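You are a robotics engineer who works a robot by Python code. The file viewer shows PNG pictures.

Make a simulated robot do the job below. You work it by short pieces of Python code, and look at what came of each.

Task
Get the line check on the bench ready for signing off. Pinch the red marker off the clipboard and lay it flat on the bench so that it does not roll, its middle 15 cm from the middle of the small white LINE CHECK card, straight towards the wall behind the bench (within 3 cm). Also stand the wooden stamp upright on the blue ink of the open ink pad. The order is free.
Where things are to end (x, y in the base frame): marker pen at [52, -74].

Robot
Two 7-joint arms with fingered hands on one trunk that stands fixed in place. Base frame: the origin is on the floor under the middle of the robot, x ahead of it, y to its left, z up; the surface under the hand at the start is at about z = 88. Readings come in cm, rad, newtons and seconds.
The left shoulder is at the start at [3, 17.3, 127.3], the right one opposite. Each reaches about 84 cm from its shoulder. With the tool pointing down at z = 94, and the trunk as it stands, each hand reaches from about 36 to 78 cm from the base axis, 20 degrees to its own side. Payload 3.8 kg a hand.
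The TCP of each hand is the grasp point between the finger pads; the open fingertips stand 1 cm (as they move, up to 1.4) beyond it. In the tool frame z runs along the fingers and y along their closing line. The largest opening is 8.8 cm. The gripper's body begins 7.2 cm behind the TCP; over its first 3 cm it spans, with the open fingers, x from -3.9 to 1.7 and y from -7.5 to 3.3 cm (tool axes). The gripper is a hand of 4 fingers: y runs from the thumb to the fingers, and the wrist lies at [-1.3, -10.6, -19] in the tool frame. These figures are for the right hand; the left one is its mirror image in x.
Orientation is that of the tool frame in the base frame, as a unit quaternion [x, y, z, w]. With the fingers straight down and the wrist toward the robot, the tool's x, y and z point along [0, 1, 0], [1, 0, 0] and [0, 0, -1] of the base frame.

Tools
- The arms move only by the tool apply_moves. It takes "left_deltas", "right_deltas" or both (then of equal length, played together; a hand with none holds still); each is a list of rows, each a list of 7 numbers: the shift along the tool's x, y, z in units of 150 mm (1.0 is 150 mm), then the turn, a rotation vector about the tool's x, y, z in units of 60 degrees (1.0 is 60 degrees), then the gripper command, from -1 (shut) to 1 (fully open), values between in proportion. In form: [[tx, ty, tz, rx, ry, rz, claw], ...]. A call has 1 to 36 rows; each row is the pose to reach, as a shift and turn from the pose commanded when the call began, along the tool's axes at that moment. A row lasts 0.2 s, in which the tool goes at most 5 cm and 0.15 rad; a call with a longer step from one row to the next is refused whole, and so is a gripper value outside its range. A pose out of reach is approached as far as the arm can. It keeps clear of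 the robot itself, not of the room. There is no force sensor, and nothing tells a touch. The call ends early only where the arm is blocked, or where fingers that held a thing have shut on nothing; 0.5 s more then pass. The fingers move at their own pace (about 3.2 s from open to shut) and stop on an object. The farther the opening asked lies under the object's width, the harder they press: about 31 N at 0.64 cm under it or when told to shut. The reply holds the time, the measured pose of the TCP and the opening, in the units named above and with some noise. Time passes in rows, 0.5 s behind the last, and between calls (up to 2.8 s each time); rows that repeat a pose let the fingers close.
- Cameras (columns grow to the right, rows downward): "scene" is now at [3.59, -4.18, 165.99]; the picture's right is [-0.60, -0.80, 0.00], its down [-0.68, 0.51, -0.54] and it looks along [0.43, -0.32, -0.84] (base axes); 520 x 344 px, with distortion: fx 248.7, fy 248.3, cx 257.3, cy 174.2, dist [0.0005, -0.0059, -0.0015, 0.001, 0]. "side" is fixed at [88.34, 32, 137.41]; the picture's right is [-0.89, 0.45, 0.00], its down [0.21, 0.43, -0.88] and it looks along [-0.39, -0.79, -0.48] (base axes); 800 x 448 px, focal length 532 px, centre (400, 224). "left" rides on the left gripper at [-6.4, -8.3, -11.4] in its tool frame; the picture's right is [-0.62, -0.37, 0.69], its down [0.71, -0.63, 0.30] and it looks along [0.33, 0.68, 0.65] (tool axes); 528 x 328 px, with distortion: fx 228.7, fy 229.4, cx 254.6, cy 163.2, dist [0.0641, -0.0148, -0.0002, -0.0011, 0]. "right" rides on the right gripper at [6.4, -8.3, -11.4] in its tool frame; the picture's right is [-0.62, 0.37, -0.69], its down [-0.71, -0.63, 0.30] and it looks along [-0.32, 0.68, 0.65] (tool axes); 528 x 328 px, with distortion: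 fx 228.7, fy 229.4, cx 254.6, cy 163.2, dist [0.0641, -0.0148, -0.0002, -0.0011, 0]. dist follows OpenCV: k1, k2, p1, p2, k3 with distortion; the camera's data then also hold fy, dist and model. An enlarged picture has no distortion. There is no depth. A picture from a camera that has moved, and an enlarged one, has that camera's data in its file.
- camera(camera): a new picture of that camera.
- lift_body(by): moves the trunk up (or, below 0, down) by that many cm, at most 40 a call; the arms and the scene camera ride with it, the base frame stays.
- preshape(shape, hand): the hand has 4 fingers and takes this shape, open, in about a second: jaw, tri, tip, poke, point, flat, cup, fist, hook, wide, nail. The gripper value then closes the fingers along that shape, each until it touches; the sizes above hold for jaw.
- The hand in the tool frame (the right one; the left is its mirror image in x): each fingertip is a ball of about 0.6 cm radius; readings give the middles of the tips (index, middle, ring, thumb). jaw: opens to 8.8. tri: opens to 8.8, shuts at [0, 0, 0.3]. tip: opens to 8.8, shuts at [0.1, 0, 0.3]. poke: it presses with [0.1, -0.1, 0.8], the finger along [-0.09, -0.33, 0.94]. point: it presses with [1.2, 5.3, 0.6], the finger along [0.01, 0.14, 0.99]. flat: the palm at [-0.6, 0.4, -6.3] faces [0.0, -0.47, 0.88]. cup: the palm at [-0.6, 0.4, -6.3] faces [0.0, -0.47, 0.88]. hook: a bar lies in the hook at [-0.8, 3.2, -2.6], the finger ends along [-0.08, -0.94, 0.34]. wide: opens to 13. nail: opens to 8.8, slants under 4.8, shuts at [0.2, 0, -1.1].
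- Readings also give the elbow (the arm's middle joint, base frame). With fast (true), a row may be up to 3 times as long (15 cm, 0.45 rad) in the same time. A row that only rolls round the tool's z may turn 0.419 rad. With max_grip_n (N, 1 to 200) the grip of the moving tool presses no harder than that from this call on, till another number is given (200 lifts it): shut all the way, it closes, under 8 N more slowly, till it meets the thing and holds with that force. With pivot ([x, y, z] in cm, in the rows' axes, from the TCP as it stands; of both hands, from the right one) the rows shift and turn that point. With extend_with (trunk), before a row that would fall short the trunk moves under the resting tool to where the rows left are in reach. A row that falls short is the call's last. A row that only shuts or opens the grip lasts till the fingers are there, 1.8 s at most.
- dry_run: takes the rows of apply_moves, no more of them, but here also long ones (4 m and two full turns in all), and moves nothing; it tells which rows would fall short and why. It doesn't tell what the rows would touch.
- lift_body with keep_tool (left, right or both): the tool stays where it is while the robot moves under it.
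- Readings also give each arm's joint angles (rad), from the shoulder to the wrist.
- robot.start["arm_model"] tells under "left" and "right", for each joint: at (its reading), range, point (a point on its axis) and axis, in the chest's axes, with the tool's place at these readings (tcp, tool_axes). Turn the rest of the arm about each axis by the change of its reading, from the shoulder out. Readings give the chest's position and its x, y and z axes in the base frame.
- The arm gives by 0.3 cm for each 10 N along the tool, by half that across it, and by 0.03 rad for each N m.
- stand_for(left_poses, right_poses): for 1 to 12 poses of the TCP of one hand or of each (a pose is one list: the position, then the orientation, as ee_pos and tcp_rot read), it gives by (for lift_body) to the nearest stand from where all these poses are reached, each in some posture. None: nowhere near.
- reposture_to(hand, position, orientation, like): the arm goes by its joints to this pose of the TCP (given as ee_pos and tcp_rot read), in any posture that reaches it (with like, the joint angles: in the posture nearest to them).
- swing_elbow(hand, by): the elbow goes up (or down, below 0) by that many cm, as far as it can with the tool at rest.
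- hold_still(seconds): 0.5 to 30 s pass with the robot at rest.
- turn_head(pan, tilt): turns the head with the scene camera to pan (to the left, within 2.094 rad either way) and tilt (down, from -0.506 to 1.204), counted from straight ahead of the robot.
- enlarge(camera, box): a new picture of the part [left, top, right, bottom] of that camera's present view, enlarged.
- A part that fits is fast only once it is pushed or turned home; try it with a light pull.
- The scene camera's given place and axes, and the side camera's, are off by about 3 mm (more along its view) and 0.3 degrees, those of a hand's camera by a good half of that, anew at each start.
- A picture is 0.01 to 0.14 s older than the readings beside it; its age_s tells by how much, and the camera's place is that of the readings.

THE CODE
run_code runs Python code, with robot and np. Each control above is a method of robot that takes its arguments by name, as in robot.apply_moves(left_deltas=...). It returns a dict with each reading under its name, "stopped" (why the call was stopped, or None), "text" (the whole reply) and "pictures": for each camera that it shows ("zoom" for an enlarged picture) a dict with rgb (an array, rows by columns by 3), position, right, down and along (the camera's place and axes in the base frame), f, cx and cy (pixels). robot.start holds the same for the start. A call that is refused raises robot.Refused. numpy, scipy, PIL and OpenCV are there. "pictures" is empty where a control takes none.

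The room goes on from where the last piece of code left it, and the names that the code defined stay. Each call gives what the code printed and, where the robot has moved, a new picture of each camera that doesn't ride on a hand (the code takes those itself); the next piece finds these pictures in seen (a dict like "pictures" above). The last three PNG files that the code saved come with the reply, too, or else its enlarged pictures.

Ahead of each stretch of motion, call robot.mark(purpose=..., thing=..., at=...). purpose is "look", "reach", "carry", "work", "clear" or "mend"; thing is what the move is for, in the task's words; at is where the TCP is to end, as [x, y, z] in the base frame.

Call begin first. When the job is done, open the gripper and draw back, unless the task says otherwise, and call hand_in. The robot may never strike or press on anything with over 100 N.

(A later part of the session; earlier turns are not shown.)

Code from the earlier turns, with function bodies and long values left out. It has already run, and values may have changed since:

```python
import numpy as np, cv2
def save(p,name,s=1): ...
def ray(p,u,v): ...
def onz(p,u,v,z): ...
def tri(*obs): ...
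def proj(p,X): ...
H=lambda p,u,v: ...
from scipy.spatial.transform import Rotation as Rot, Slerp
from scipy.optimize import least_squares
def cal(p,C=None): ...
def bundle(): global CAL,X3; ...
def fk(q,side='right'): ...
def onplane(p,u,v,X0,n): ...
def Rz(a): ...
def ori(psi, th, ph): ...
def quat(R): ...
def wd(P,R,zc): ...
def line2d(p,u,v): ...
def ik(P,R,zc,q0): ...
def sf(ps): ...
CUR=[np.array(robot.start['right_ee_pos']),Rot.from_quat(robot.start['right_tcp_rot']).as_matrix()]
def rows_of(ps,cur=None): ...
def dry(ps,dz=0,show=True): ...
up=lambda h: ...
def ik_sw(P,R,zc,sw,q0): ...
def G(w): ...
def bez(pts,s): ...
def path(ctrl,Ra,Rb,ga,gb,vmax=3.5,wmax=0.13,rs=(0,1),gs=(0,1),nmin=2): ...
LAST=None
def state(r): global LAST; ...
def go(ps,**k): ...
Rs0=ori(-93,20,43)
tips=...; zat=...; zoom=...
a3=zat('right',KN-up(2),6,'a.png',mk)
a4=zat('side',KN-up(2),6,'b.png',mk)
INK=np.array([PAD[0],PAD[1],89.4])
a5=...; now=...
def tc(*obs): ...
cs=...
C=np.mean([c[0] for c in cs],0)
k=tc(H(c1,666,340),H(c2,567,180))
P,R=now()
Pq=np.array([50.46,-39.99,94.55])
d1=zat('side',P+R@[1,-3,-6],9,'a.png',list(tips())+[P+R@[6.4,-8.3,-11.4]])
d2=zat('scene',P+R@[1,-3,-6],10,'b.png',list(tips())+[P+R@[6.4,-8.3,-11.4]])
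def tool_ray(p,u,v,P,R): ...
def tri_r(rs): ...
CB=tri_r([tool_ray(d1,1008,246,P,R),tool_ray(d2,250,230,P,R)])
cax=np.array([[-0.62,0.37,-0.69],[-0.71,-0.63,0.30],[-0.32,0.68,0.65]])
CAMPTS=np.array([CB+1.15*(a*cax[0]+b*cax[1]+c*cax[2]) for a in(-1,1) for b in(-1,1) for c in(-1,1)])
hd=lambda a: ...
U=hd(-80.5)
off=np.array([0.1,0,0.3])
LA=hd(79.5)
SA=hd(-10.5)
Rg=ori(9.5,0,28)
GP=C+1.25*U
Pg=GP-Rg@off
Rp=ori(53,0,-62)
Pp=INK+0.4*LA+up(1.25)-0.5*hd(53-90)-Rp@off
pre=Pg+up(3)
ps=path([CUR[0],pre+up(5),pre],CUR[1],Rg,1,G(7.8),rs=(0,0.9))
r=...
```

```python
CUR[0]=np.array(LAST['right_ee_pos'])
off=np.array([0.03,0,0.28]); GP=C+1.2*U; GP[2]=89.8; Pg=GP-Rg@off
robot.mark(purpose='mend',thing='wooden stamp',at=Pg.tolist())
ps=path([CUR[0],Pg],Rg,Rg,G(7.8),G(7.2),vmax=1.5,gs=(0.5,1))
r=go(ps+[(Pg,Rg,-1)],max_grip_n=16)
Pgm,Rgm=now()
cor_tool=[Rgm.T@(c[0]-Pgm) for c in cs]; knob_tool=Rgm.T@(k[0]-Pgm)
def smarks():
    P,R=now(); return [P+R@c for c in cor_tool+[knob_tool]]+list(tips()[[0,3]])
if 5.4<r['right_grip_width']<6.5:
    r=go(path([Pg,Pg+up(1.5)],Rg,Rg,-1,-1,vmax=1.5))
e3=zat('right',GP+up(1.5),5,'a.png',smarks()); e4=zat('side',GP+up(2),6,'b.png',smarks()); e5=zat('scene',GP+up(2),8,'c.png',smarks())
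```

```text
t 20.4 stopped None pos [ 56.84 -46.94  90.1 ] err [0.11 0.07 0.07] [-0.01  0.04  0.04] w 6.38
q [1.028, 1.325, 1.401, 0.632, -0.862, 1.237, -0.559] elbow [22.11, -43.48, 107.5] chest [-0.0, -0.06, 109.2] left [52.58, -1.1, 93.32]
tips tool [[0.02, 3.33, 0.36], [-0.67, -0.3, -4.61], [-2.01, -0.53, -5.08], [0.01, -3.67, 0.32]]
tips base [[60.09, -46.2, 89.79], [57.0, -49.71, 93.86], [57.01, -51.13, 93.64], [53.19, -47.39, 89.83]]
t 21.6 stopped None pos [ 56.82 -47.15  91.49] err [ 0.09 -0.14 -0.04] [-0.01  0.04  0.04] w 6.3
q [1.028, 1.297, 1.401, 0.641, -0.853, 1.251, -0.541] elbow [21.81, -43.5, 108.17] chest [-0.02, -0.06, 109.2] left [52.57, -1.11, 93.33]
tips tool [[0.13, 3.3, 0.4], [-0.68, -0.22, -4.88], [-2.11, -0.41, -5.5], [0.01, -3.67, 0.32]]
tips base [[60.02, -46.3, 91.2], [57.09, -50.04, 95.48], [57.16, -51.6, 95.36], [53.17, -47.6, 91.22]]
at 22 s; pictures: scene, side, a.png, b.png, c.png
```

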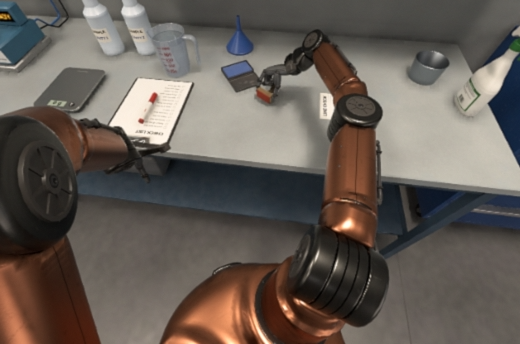

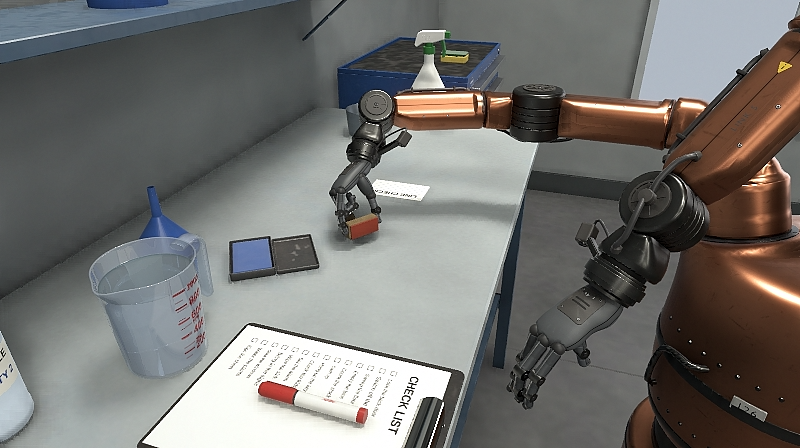

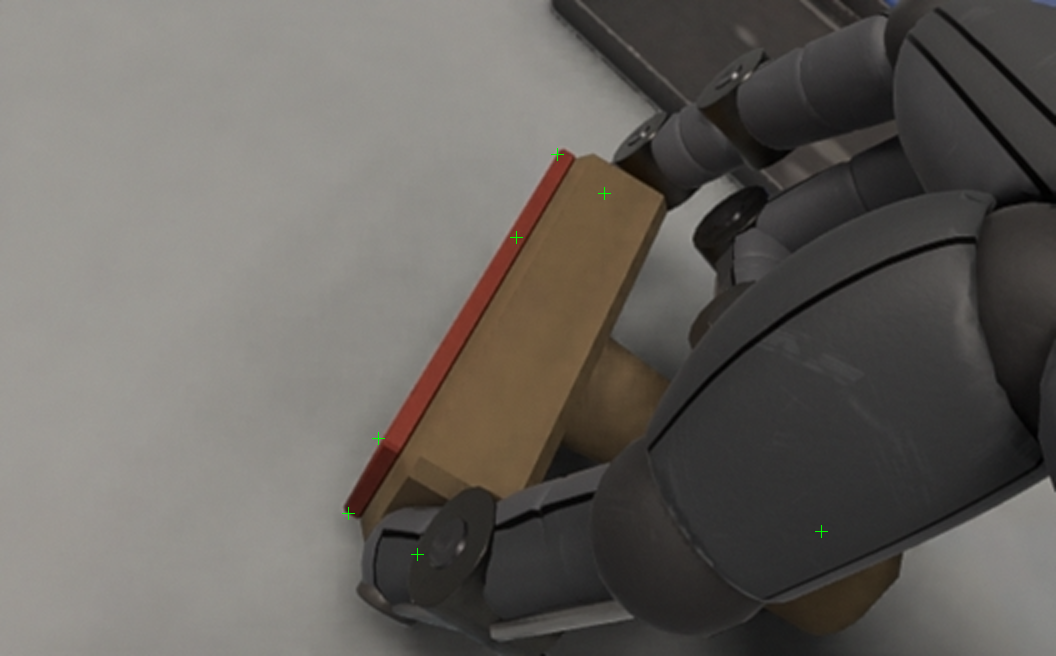

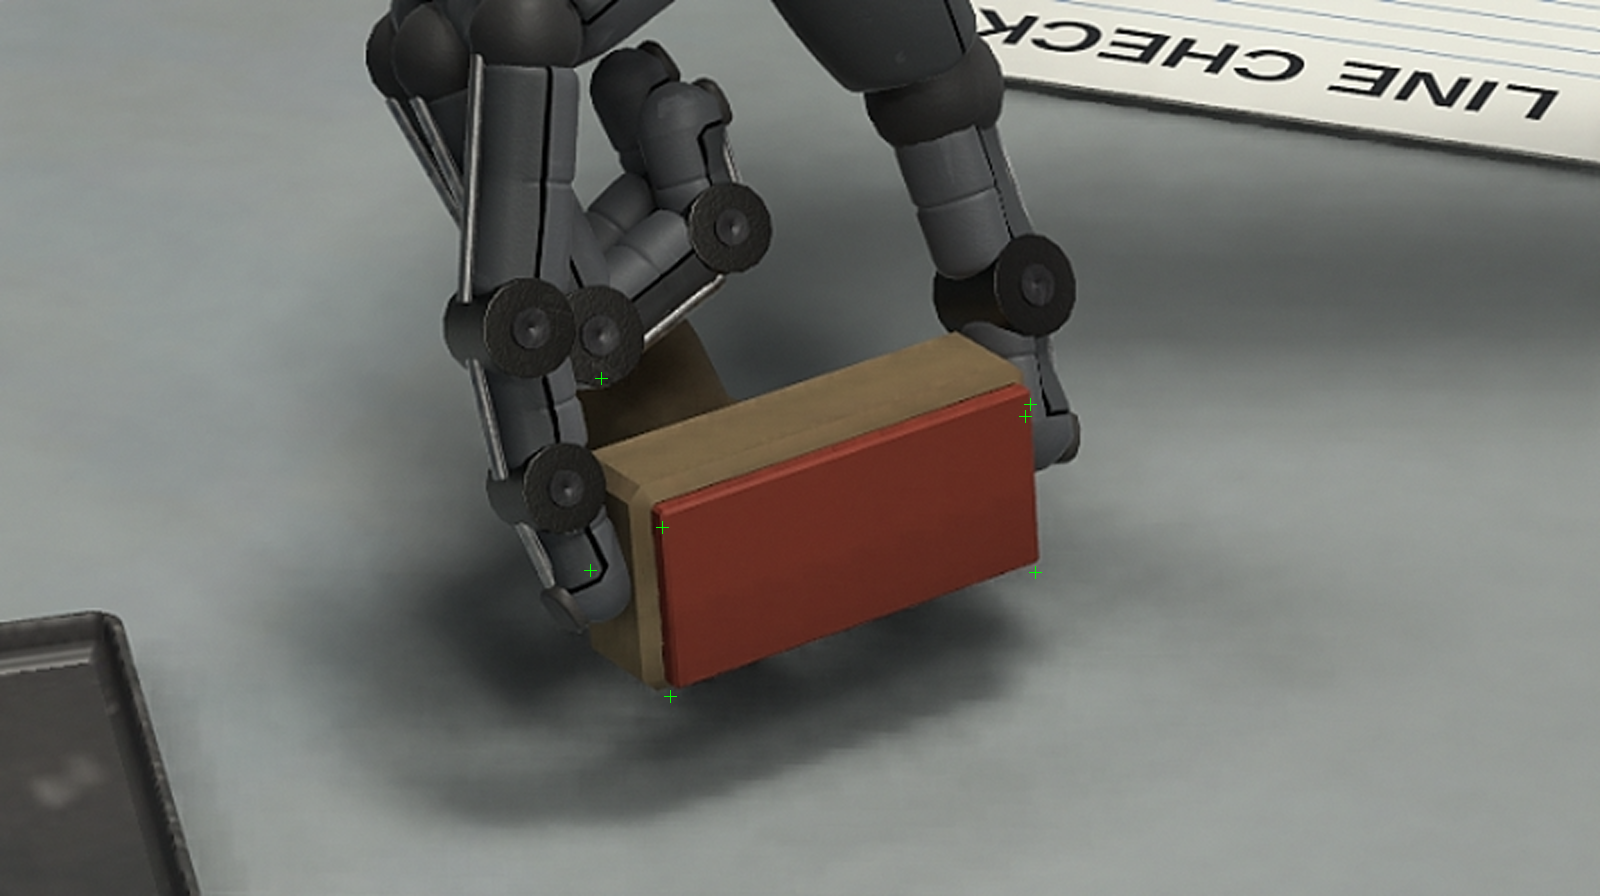

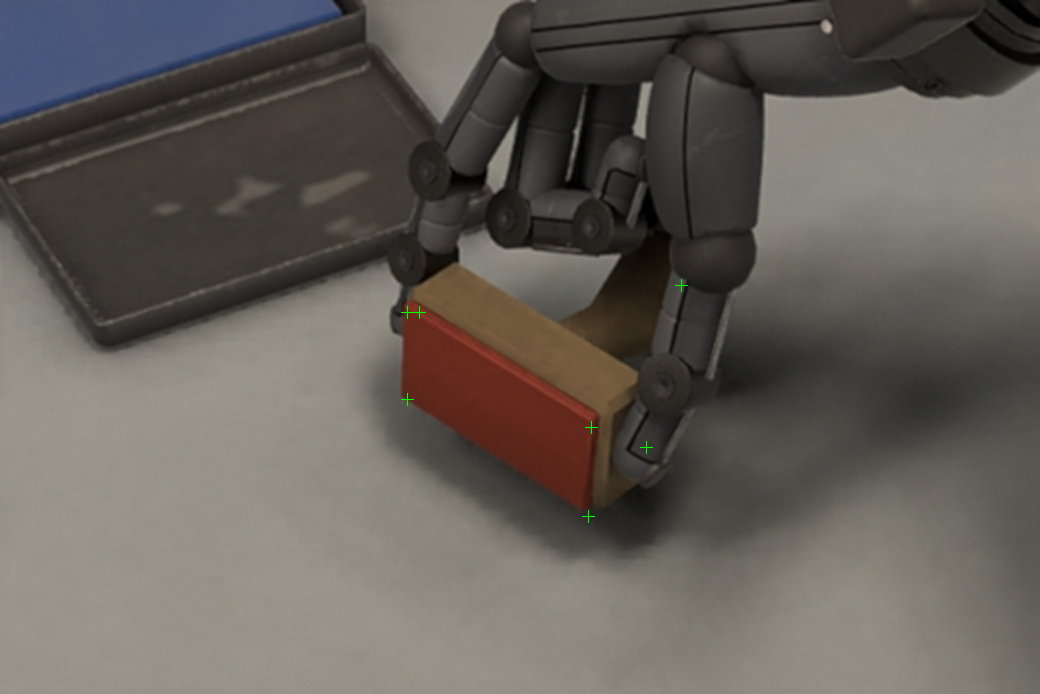

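```python
SM={'a':[2.88,1.28,0],'b':[-2.88,1.28,0],'c':[-2.88,-1.28,0],'d':[2.88,-1.28,0],'k':[0,0,6.36]}  # x long axis, y = n, z = handle
Rl=np.array([hd(9.5),[0,0,1],U]).T; print(np.linalg.det(Rl))
def fit_stamp(obs,P0,R0_):
    def f(x):
        R=Rot.from_rotvec(x[3:]).as_matrix()@R0_
        return np.concatenate([(proj(cal(p),P0+x[:3]+R@SM[n])-[u/2,v/2])/p['f']*np.linalg.norm(P0-p['position']) for n,p,u,v in obs])
    s=least_squares(f,np.zeros(6)); R=Rot.from_rotvec(s.x[3:]).as_matrix()@R0_
    print('stamp',P0+s.x[:3],'handle',R[:,2],'elev',np.degrees(np.arcsin(R[2,2])).round(1),'long',R[:,0],'rms',np.sqrt(np.mean(s.fun**2)).round(3))
    return P0+s.x[:3],R
Ps,Rs=fit_stamp([('a',e4,661,515),('b',e4,1029,391),('c',e4,1039,560),('d',e4,678,687),('a',e5,404,307),('b',e5,591,420),('c',e5,583,512),('d',e5,401,394),('a',e3,563,149),('b',e3,382,439),('c',e3,343,510)],C,Rl)
e6=zat('side',GP+up(2),6,'b.png',smarks())
print(robot.camera(camera='side')['text'])
```

```text
1.0
stamp [ 56.47 -45.83  91.01] handle [ 0.17 -0.98 -0.05] elev -3.1 long [0.98 0.17 0.01] rms 0.047
taken
at 22 s; pictures: b.png
```

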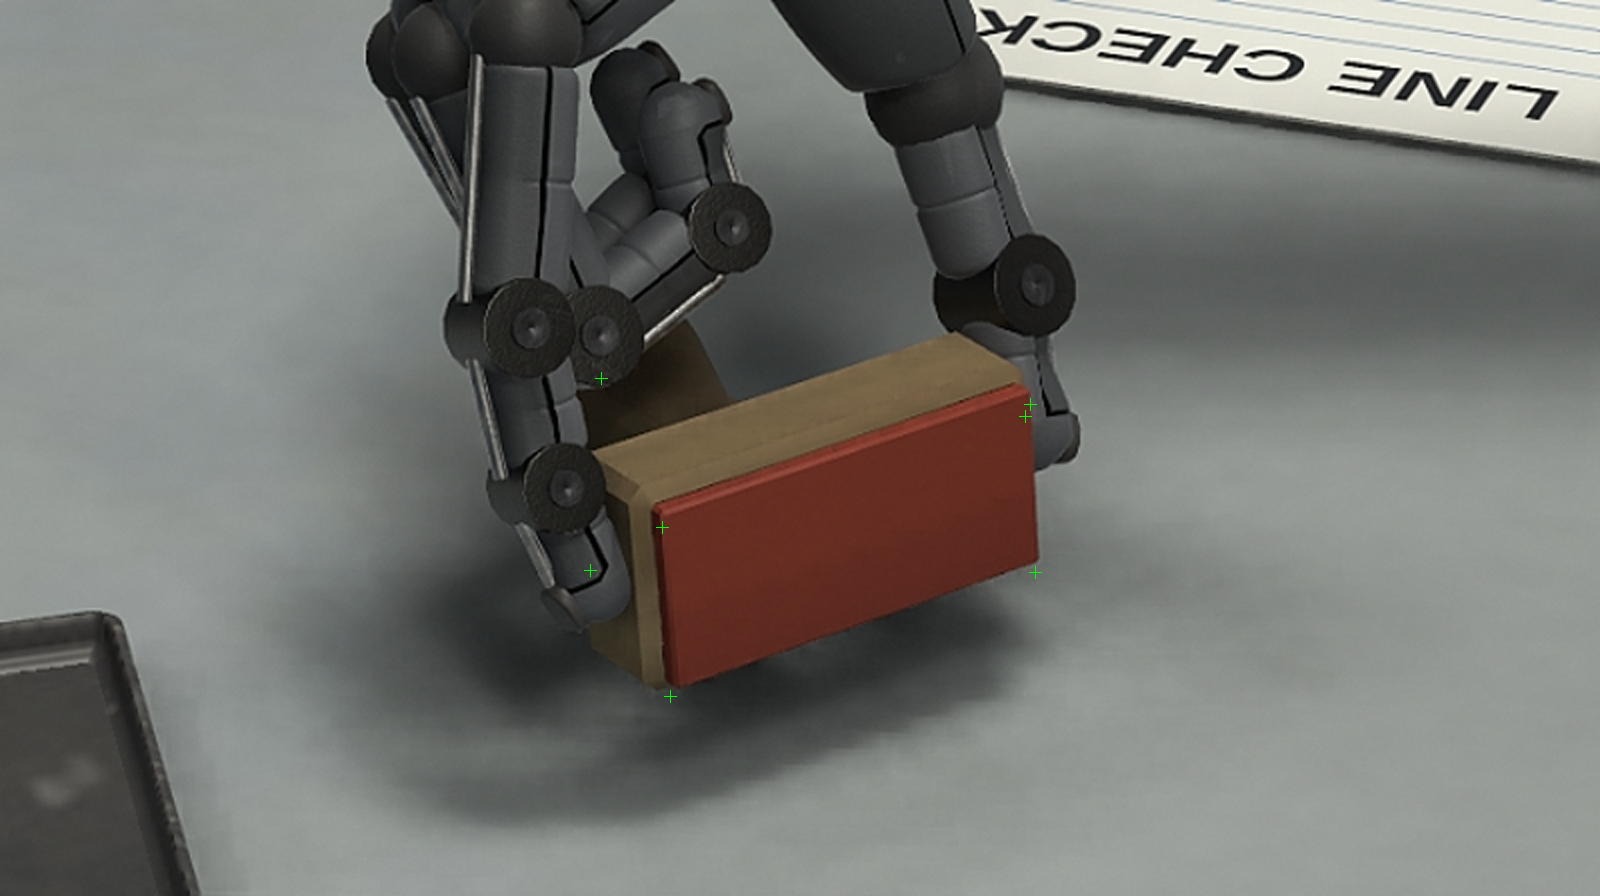

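```python
P,R=now(); CUR[0]=P.copy()
sP=R.T@(Ps-P); sR=R.T@Rs; print(sP,sR)
Rp=ori(53,0,-62); Pp=INK+0.4*LA-Rp@sP; hov=Pp+up(2.0)
print(Pp,wd(Pp,Rp,109.2),Rp@sR[:,2])
ps=path([P,P+up(4.5)+[2,0,0],hov+up(3)+[-4,0,0],hov],CUR[1],Rp,-1,-1,vmax=2.0,wmax=0.11,rs=(0.02,0.85))
print(len(ps),[wd(p,r_,109.2)[0].round(1).item() for p,r_,g in ps],min((p+CAMPTS@r_.T)[:,2].min() for p,r_,g in ps))
r=dry(ps+[(Pp,Rp)])
if 'every row is in reach' in r['text'] and max(wd(p,r_,109.2)[0] for p,r_,g in ps)<62:
    robot.mark(purpose='carry',thing='wooden stamp',at=Pp.tolist())
    r=go(ps)
    def smarks():
        P,R=now(); return [P+R@(sP+sR@v) for v in SM.values()]+list(tips()[[0,3]])
    f1=zat('right',INK+up(4),7,'a.png',smarks()+[INK]); f2=zat('side',INK+up(4),7.5,'b.png',smarks()+[INK]); f3=zat('scene',INK+up(3),9,'c.png',smarks()+[INK])
```

```text
[ 0.98 -0.12  1.06] [[ 0.01  0.42 -0.91]
 [ 1.   -0.01  0.01]
 [-0.   -0.91 -0.42]]
[ 76.09 -48.01  90.76] (np.float64(61.89896450877075), array([ 56.8 , -46.75, 100.83])) [ 0.05 -0.03  1.  ]
20 [61.4, 61.3, 61.1, 60.8, 60.5, 60.1, 59.6, 59.2, 58.8, 58.4, 58.0, 57.7, 57.5, 57.5, 57.6, 57.9, 58.6, 60.1, 61.2, 61.7] 90.88395813701547
every row is in reach
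right fingertips at the last pose, as now bent (base frame): [[78.3, -45.3, 90.6], [72.8, -45.6, 93.8], [72.8, -45.8, 95.3], [74.1, -50.8, 90.7]]
t 26.6 stopped None pos [ 76.08 -47.83  92.78] err [-0.01  0.18  0.02] [ 0.2   0.09 -0.19] w 6.23
q [0.778, 1.496, 1.555, 0.576, -1.262, 0.45, -1.909] elbow [28.54, -37.19, 104.34] chest [0.03, 0.03, 109.23] left [52.58, -1.1, 93.32]
tips tool [[0.13, 3.3, 0.4], [-0.68, -0.22, -4.88], [-2.11, -0.41, -5.5], [0.04, -3.62, 0.28]]
tips base [[78.31, -45.38, 92.48], [72.77, -45.6, 95.68], [72.76, -45.84, 97.24], [74.07, -50.85, 92.61]]
at 27 s; pictures: scene, side, a.png, b.png, c.png
```

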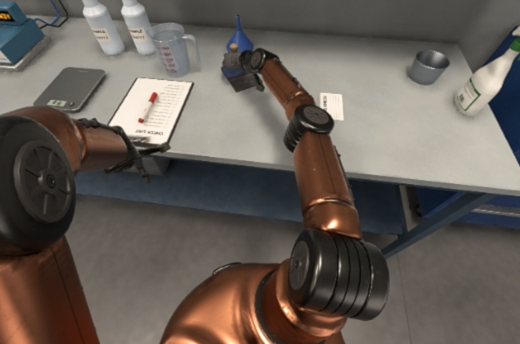

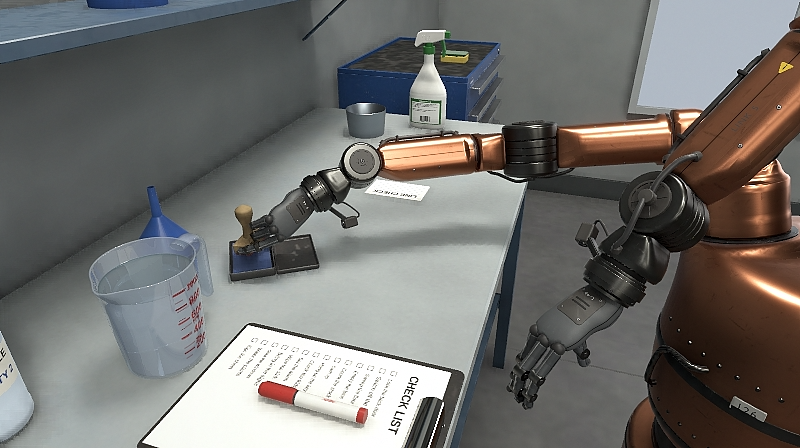

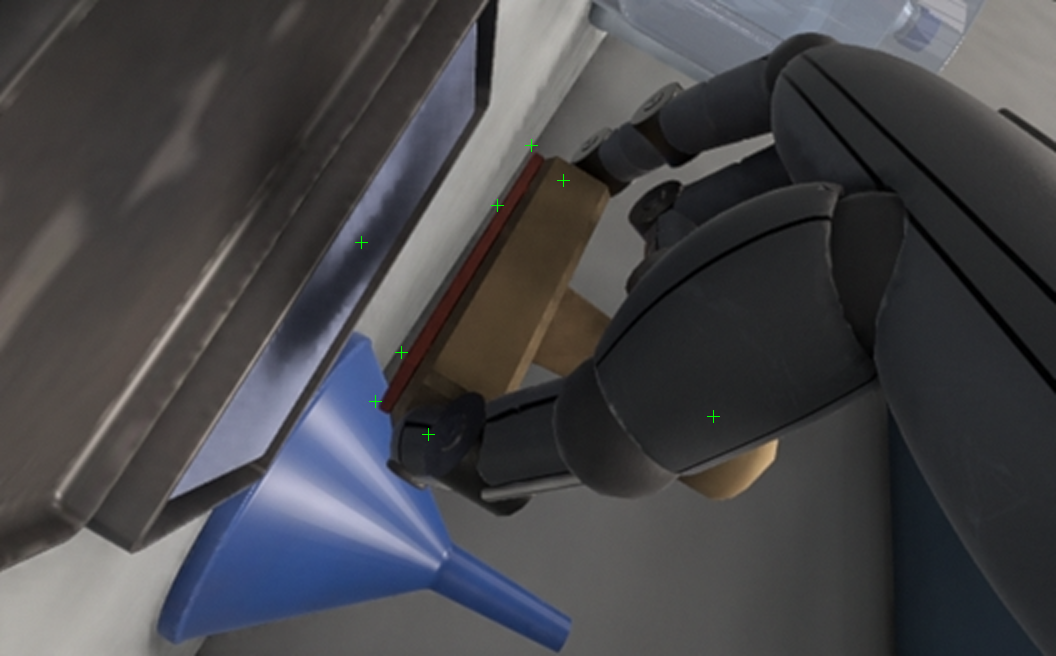

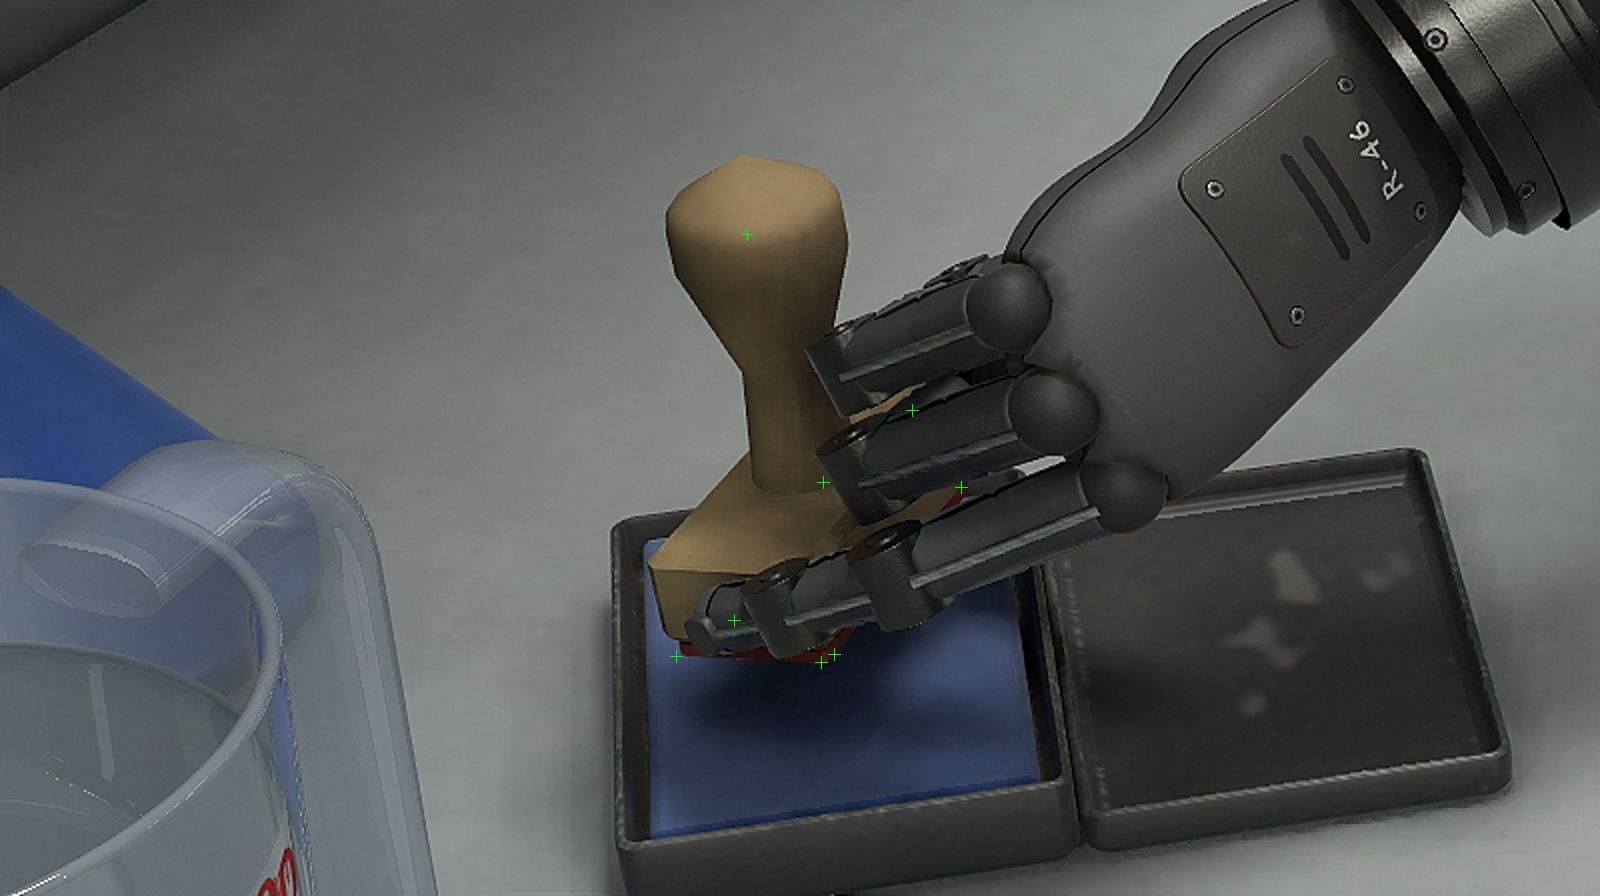

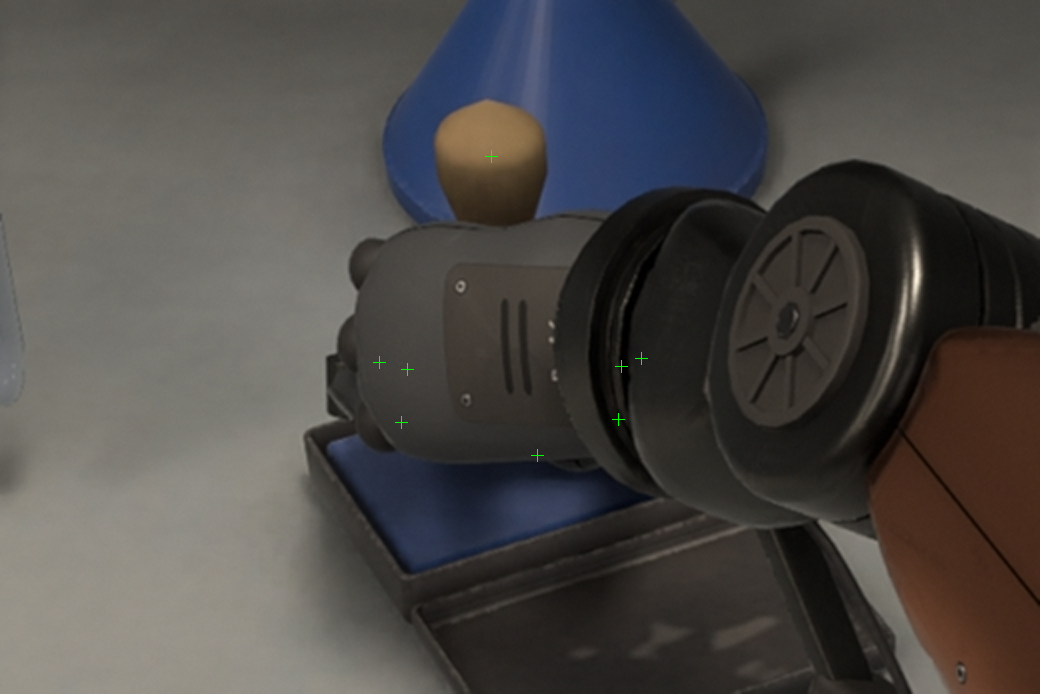

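```python
P,R=now()
Ps,Rs=fit_stamp([('d',f2,681,654),('a',f2,828,661),('b',f2,968,489),('k',f2,757,235),('k',f3,491,152),('a',f1,537,152),('c',f1,379,406)],P+R@sP,R@sR)
cc=np.array([Ps+Rs@SM[n]-INK for n in 'abcd']); print(cc@LA,cc@SA,cc[:,2])
print(tc(H(f1,263,459),H(f2,644,541),H(a5,636,292)),tc(H(f1,476,111),H(f2,650,830),H(a5,209,503)),tc(H(f1,133,552),H(a5,831,382)))
print((P+CAMPTS@R.T)[:,2].min())
```

```text
stamp [ 76.29 -48.19  91.49] handle [ 0.05 -0.03  1.  ] elev 86.8 long [ 0.61  0.8  -0.01] rms 0.067
[ 3.73 -1.41 -2.56  2.58] [ 0.02 -2.57 -0.29  2.3 ] [2.14 2.19 2.05 2.  ]
(array([ 78.43, -54.31,  89.36]), [0.2, 0.06, 0.15]) (array([ 80.24, -44.59,  89.41]), [0.16, 0.05, 0.2]) (array([ 71.87, -53.52,  89.63]), [0.13, 0.13])
90.93508380860924
at 27 s; pictures: none, as the robot has not moved
```

```python
CUR[0]=P.copy(); sP=R.T@(Ps-P); sR=R.T@Rs
Pp=P+up(-2.13)+0.08*SA; print(wd(Pp,Rp,109.2))
robot.mark(purpose='carry',thing='wooden stamp',at=Pp.tolist())
r=go([(P+(Pp-P)*s,Rp,-1) for s in (0.3,0.62,0.86,1)])
f4=zat('right',INK+up(2),5,'a.png',smarks()+[INK]); f5=zat('side',INK+up(3),7.5,'b.png',smarks()+[INK])
```

```text
(np.float64(61.89922831236862), array([ 56.87, -46.58, 100.72]))
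t 27.7 stopped None pos [ 76.19 -47.68  90.74] err [0.03 0.16 0.09] [ 0.2   0.09 -0.19] w 6.22
q [0.759, 1.539, 1.59, 0.52, -1.229, 0.445, -2.005] elbow [28.59, -36.0, 103.53] chest [0.02, 0.03, 109.23] left [52.58, -1.1, 93.33]
tips tool [[0.13, 3.3, 0.4], [-0.68, -0.22, -4.88], [-2.11, -0.41, -5.5], [0.01, -3.53, 0.3]]
tips base [[78.42, -45.23, 90.44], [72.88, -45.45, 93.64], [72.87, -45.69, 95.2], [74.26, -50.65, 90.58]]
at 28 s; pictures: scene, side, a.png, b.png
```

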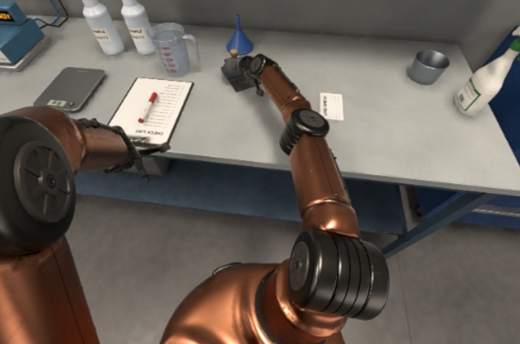

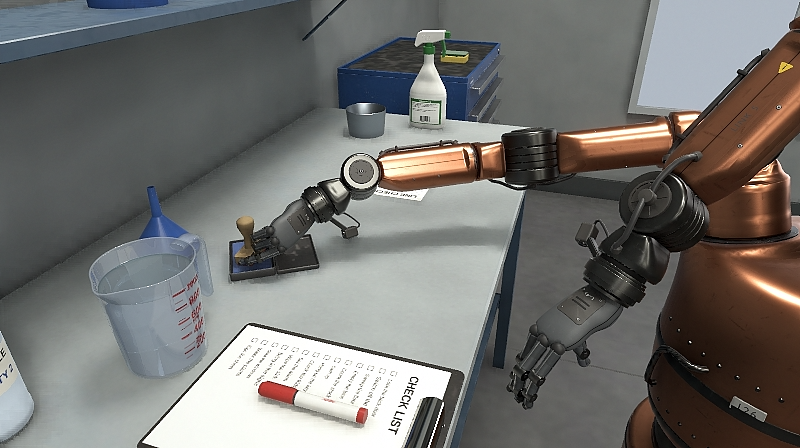

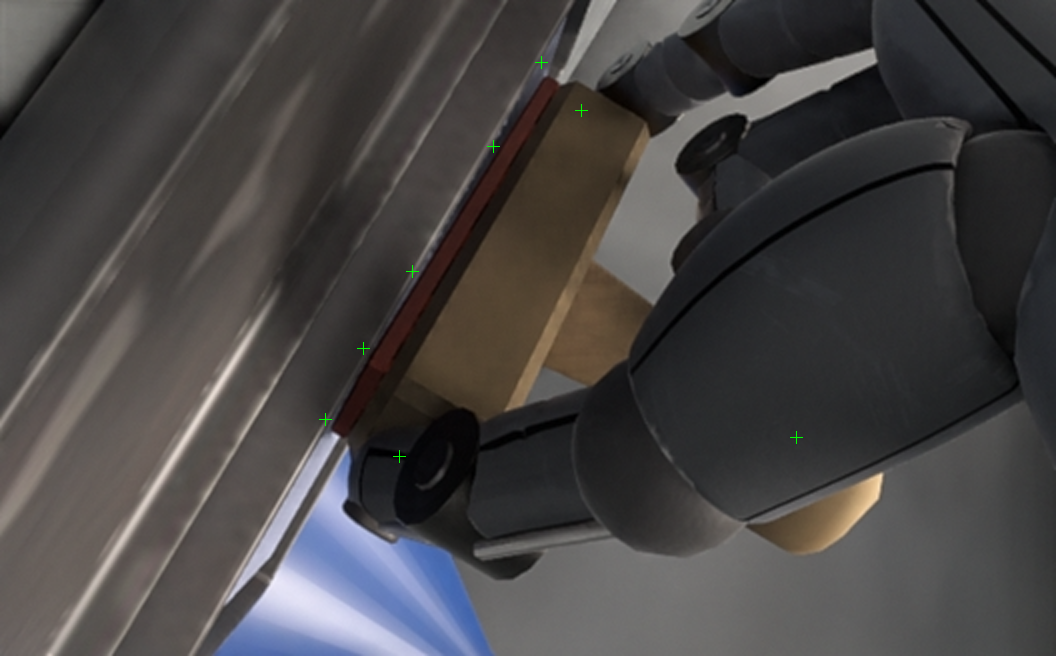

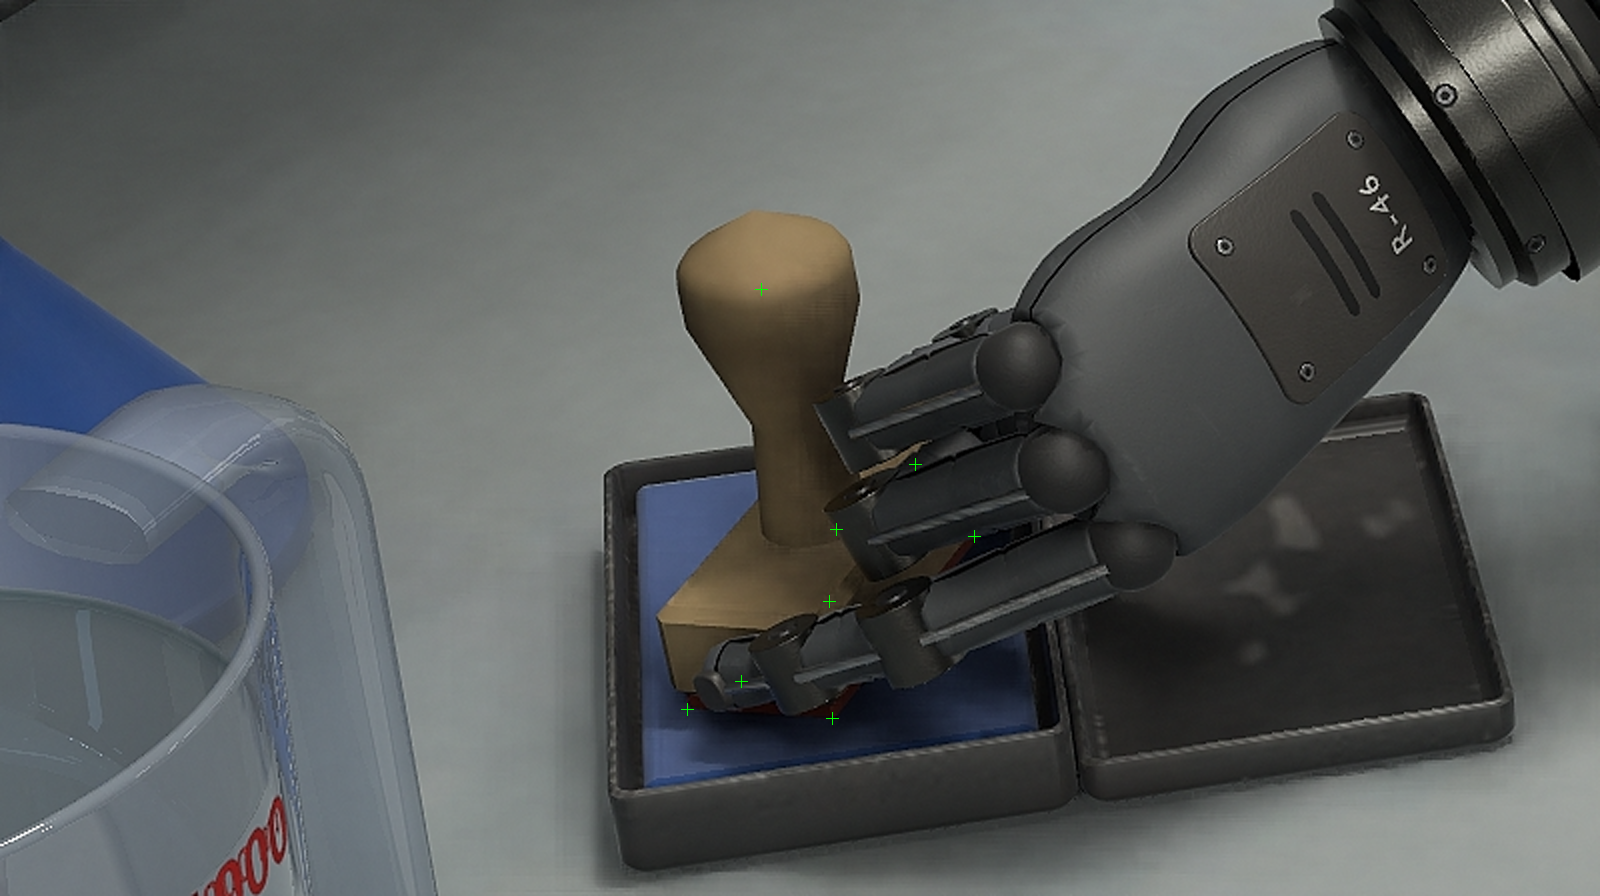

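```python
P0=CUR[0]+up(-0.1); back=P0-6*Rp[:,2]+up(1)
robot.mark(purpose='clear',thing='wooden stamp',at=back.tolist())
ps=[(P0,Rp,-1),(P0,Rp,G(7.6))]+path([P0,back],Rp,Rp,G(7.6),1,vmax=2,gs=(0.3,1))
r=go(ps)
g1=zat('right',INK+up(3),7,'a.png',[INK]); g2=zat('side',INK+up(3),7.5,'b.png',[INK]+[X3['rim%d'%i] for i in (1,2,3,4)])
```

```text
t 30.2 stopped None pos [ 71.9  -44.62  94.36] err [-0.03  0.04 -0.01] [ 0.2   0.09 -0.19] w 8.4
q [0.99, 1.274, 1.218, 1.129, -1.686, 0.243, -1.059] elbow [22.91, -43.1, 108.62] chest [0.02, 0.04, 109.27] left [52.57, -1.1, 93.33]
tips tool [[-0.02, 4.64, 0.33], [-0.65, -0.3, -3.96], [-2.05, -0.62, -4.67], [-0.01, -5.1, 0.11]]
tips base [[74.94, -41.1, 94.23], [69.18, -42.94, 96.8], [69.01, -43.22, 98.37], [68.9, -48.74, 94.31]]
at 30 s; pictures: scene, side, a.png, b.png
```

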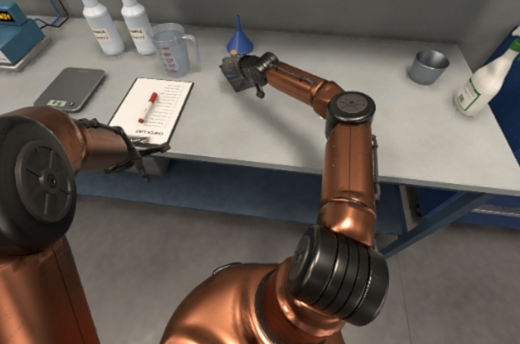

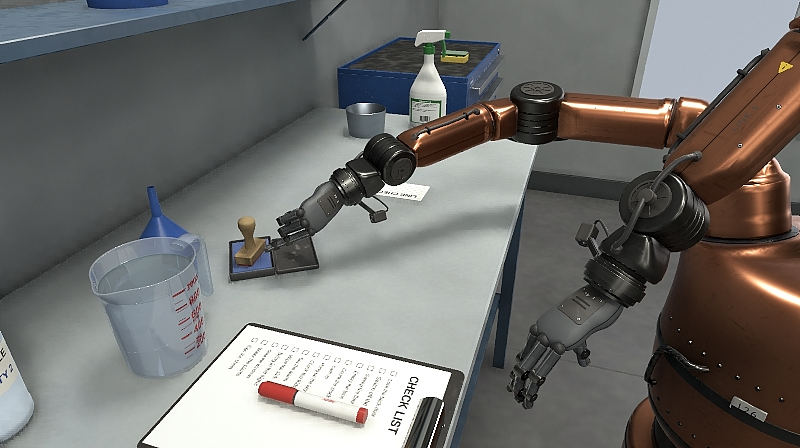

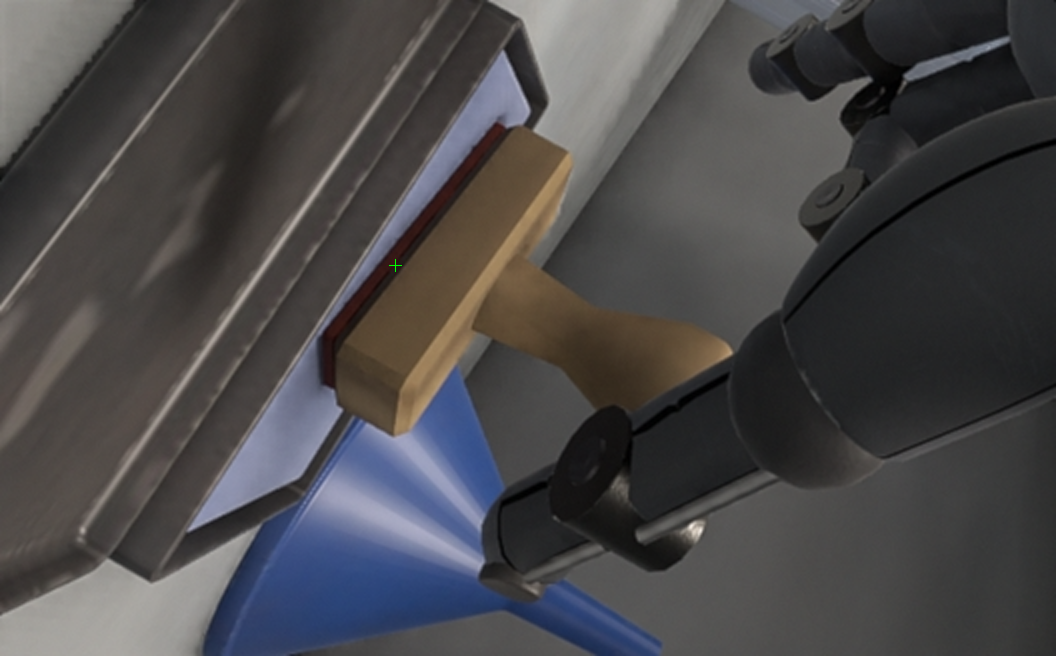

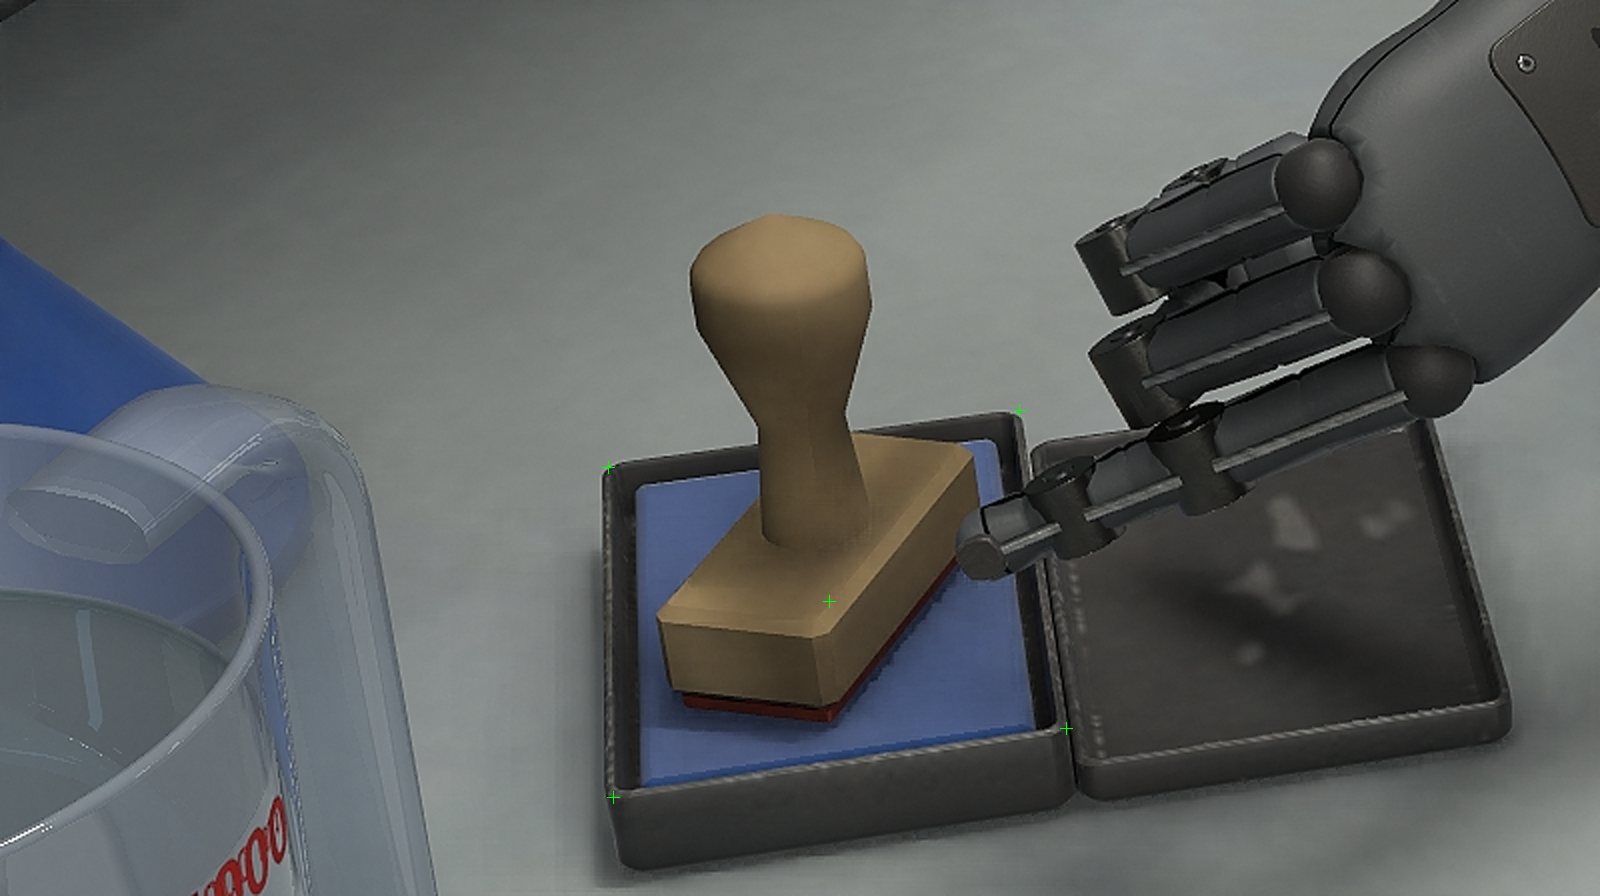

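```python
MK=(X3['tail']+X3['captip'])/2; m=X3['captip']-X3['tail']; print(MK,np.linalg.norm(m),np.degrees(np.arctan2(m[1],m[0]))); m/=np.linalg.norm(m)
Rm0=ori(45.4,0,-35); offn=np.array([0.15,0,-0.8])
Pg=np.array([MK[0],MK[1],89.15])-Rm0@offn; hov=Pg+up(2.5); print(wd(Pg,Rm0,109.2))
CUR[0]=np.array(LAST['right_ee_pos'])
ps=path([CUR[0],CUR[0]+[-2,8,3],hov+[-1,-3,5],hov],CUR[1],Rm0,1,G(2.8),vmax=3.2,gs=(0,0.7))
r=dry(ps+[(Pg,Rm0)]); print(len(ps))
if 'every row is in reach' in r['text']:
    robot.mark(purpose='reach',thing='red marker',at=Pg.tolist())
    state(robot.preshape(shape='nail',hand='right'))
    r=go(ps)
    mm=lambda:[X3[k] for k in ('lock','cash','alarm','tail','captip')]+[MK]+list(tips()[[0,3]])
    h1=zat('right',MK+up(1),6,'a.png',mm()); h2=zat('side',MK+up(2),6,'b.png',mm()); h3=zat('scene',MK+up(1),8,'c.png',mm())
```

```text
[ 77.57 -13.08  89.27] 13.678459001074554 -44.55205398984259
(np.float64(60.80789255324859), array([ 63.54, -14.13, 104.89]))
every row is in reach
right fingertips at the last pose, as now bent (base frame): [[81.4, -10.3, 88.5], [76.6, -12.5, 92.4], [76.9, -13.2, 93.8], [74.5, -17.1, 88.7]]
13
t 31.1 stopped None pos [ 71.92 -44.62  94.33] err [ 0.02  0.   -0.03] [ 0.2   0.09 -0.19] w 8.4
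q [0.99, 1.276, 1.218, 1.129, -1.682, 0.243, -1.063] elbow [23.03, -42.81, 108.65] chest [0.02, 0.03, 109.27] left [52.58, -1.1, 93.32]
tips tool [[-0.02, 4.64, 0.33], [-0.65, -0.3, -3.96], [-2.05, -0.62, -4.67], [0.03, -5.0, 0.1]]
tips base [[74.96, -41.1, 94.2], [69.2, -42.94, 96.77], [69.03, -43.22, 98.34], [68.96, -48.65, 94.25]]
t 34.2 stopped None pos [ 77.99 -13.44  91.11] err [0.01 0.05 0.03] [ 0.28 -0.11 -0.16] w 2.76
q [0.281, 1.508, 1.251, 0.709, -1.925, 0.738, -0.429] elbow [34.98, -22.88, 108.06] chest [0.03, 0.0, 109.32] left [52.59, -1.09, 93.32]
tips tool [[0.09, 2.04, -0.98], [-0.66, -0.36, -3.9], [-2.21, -0.58, -4.63], [0.1, -2.04, -1.23]]
tips base [[78.97, -11.55, 91.87], [76.53, -12.52, 94.69], [76.97, -13.28, 96.17], [75.99, -14.34, 92.05]]
at 34 s; pictures: scene, side, a.png, b.png, c.png
```

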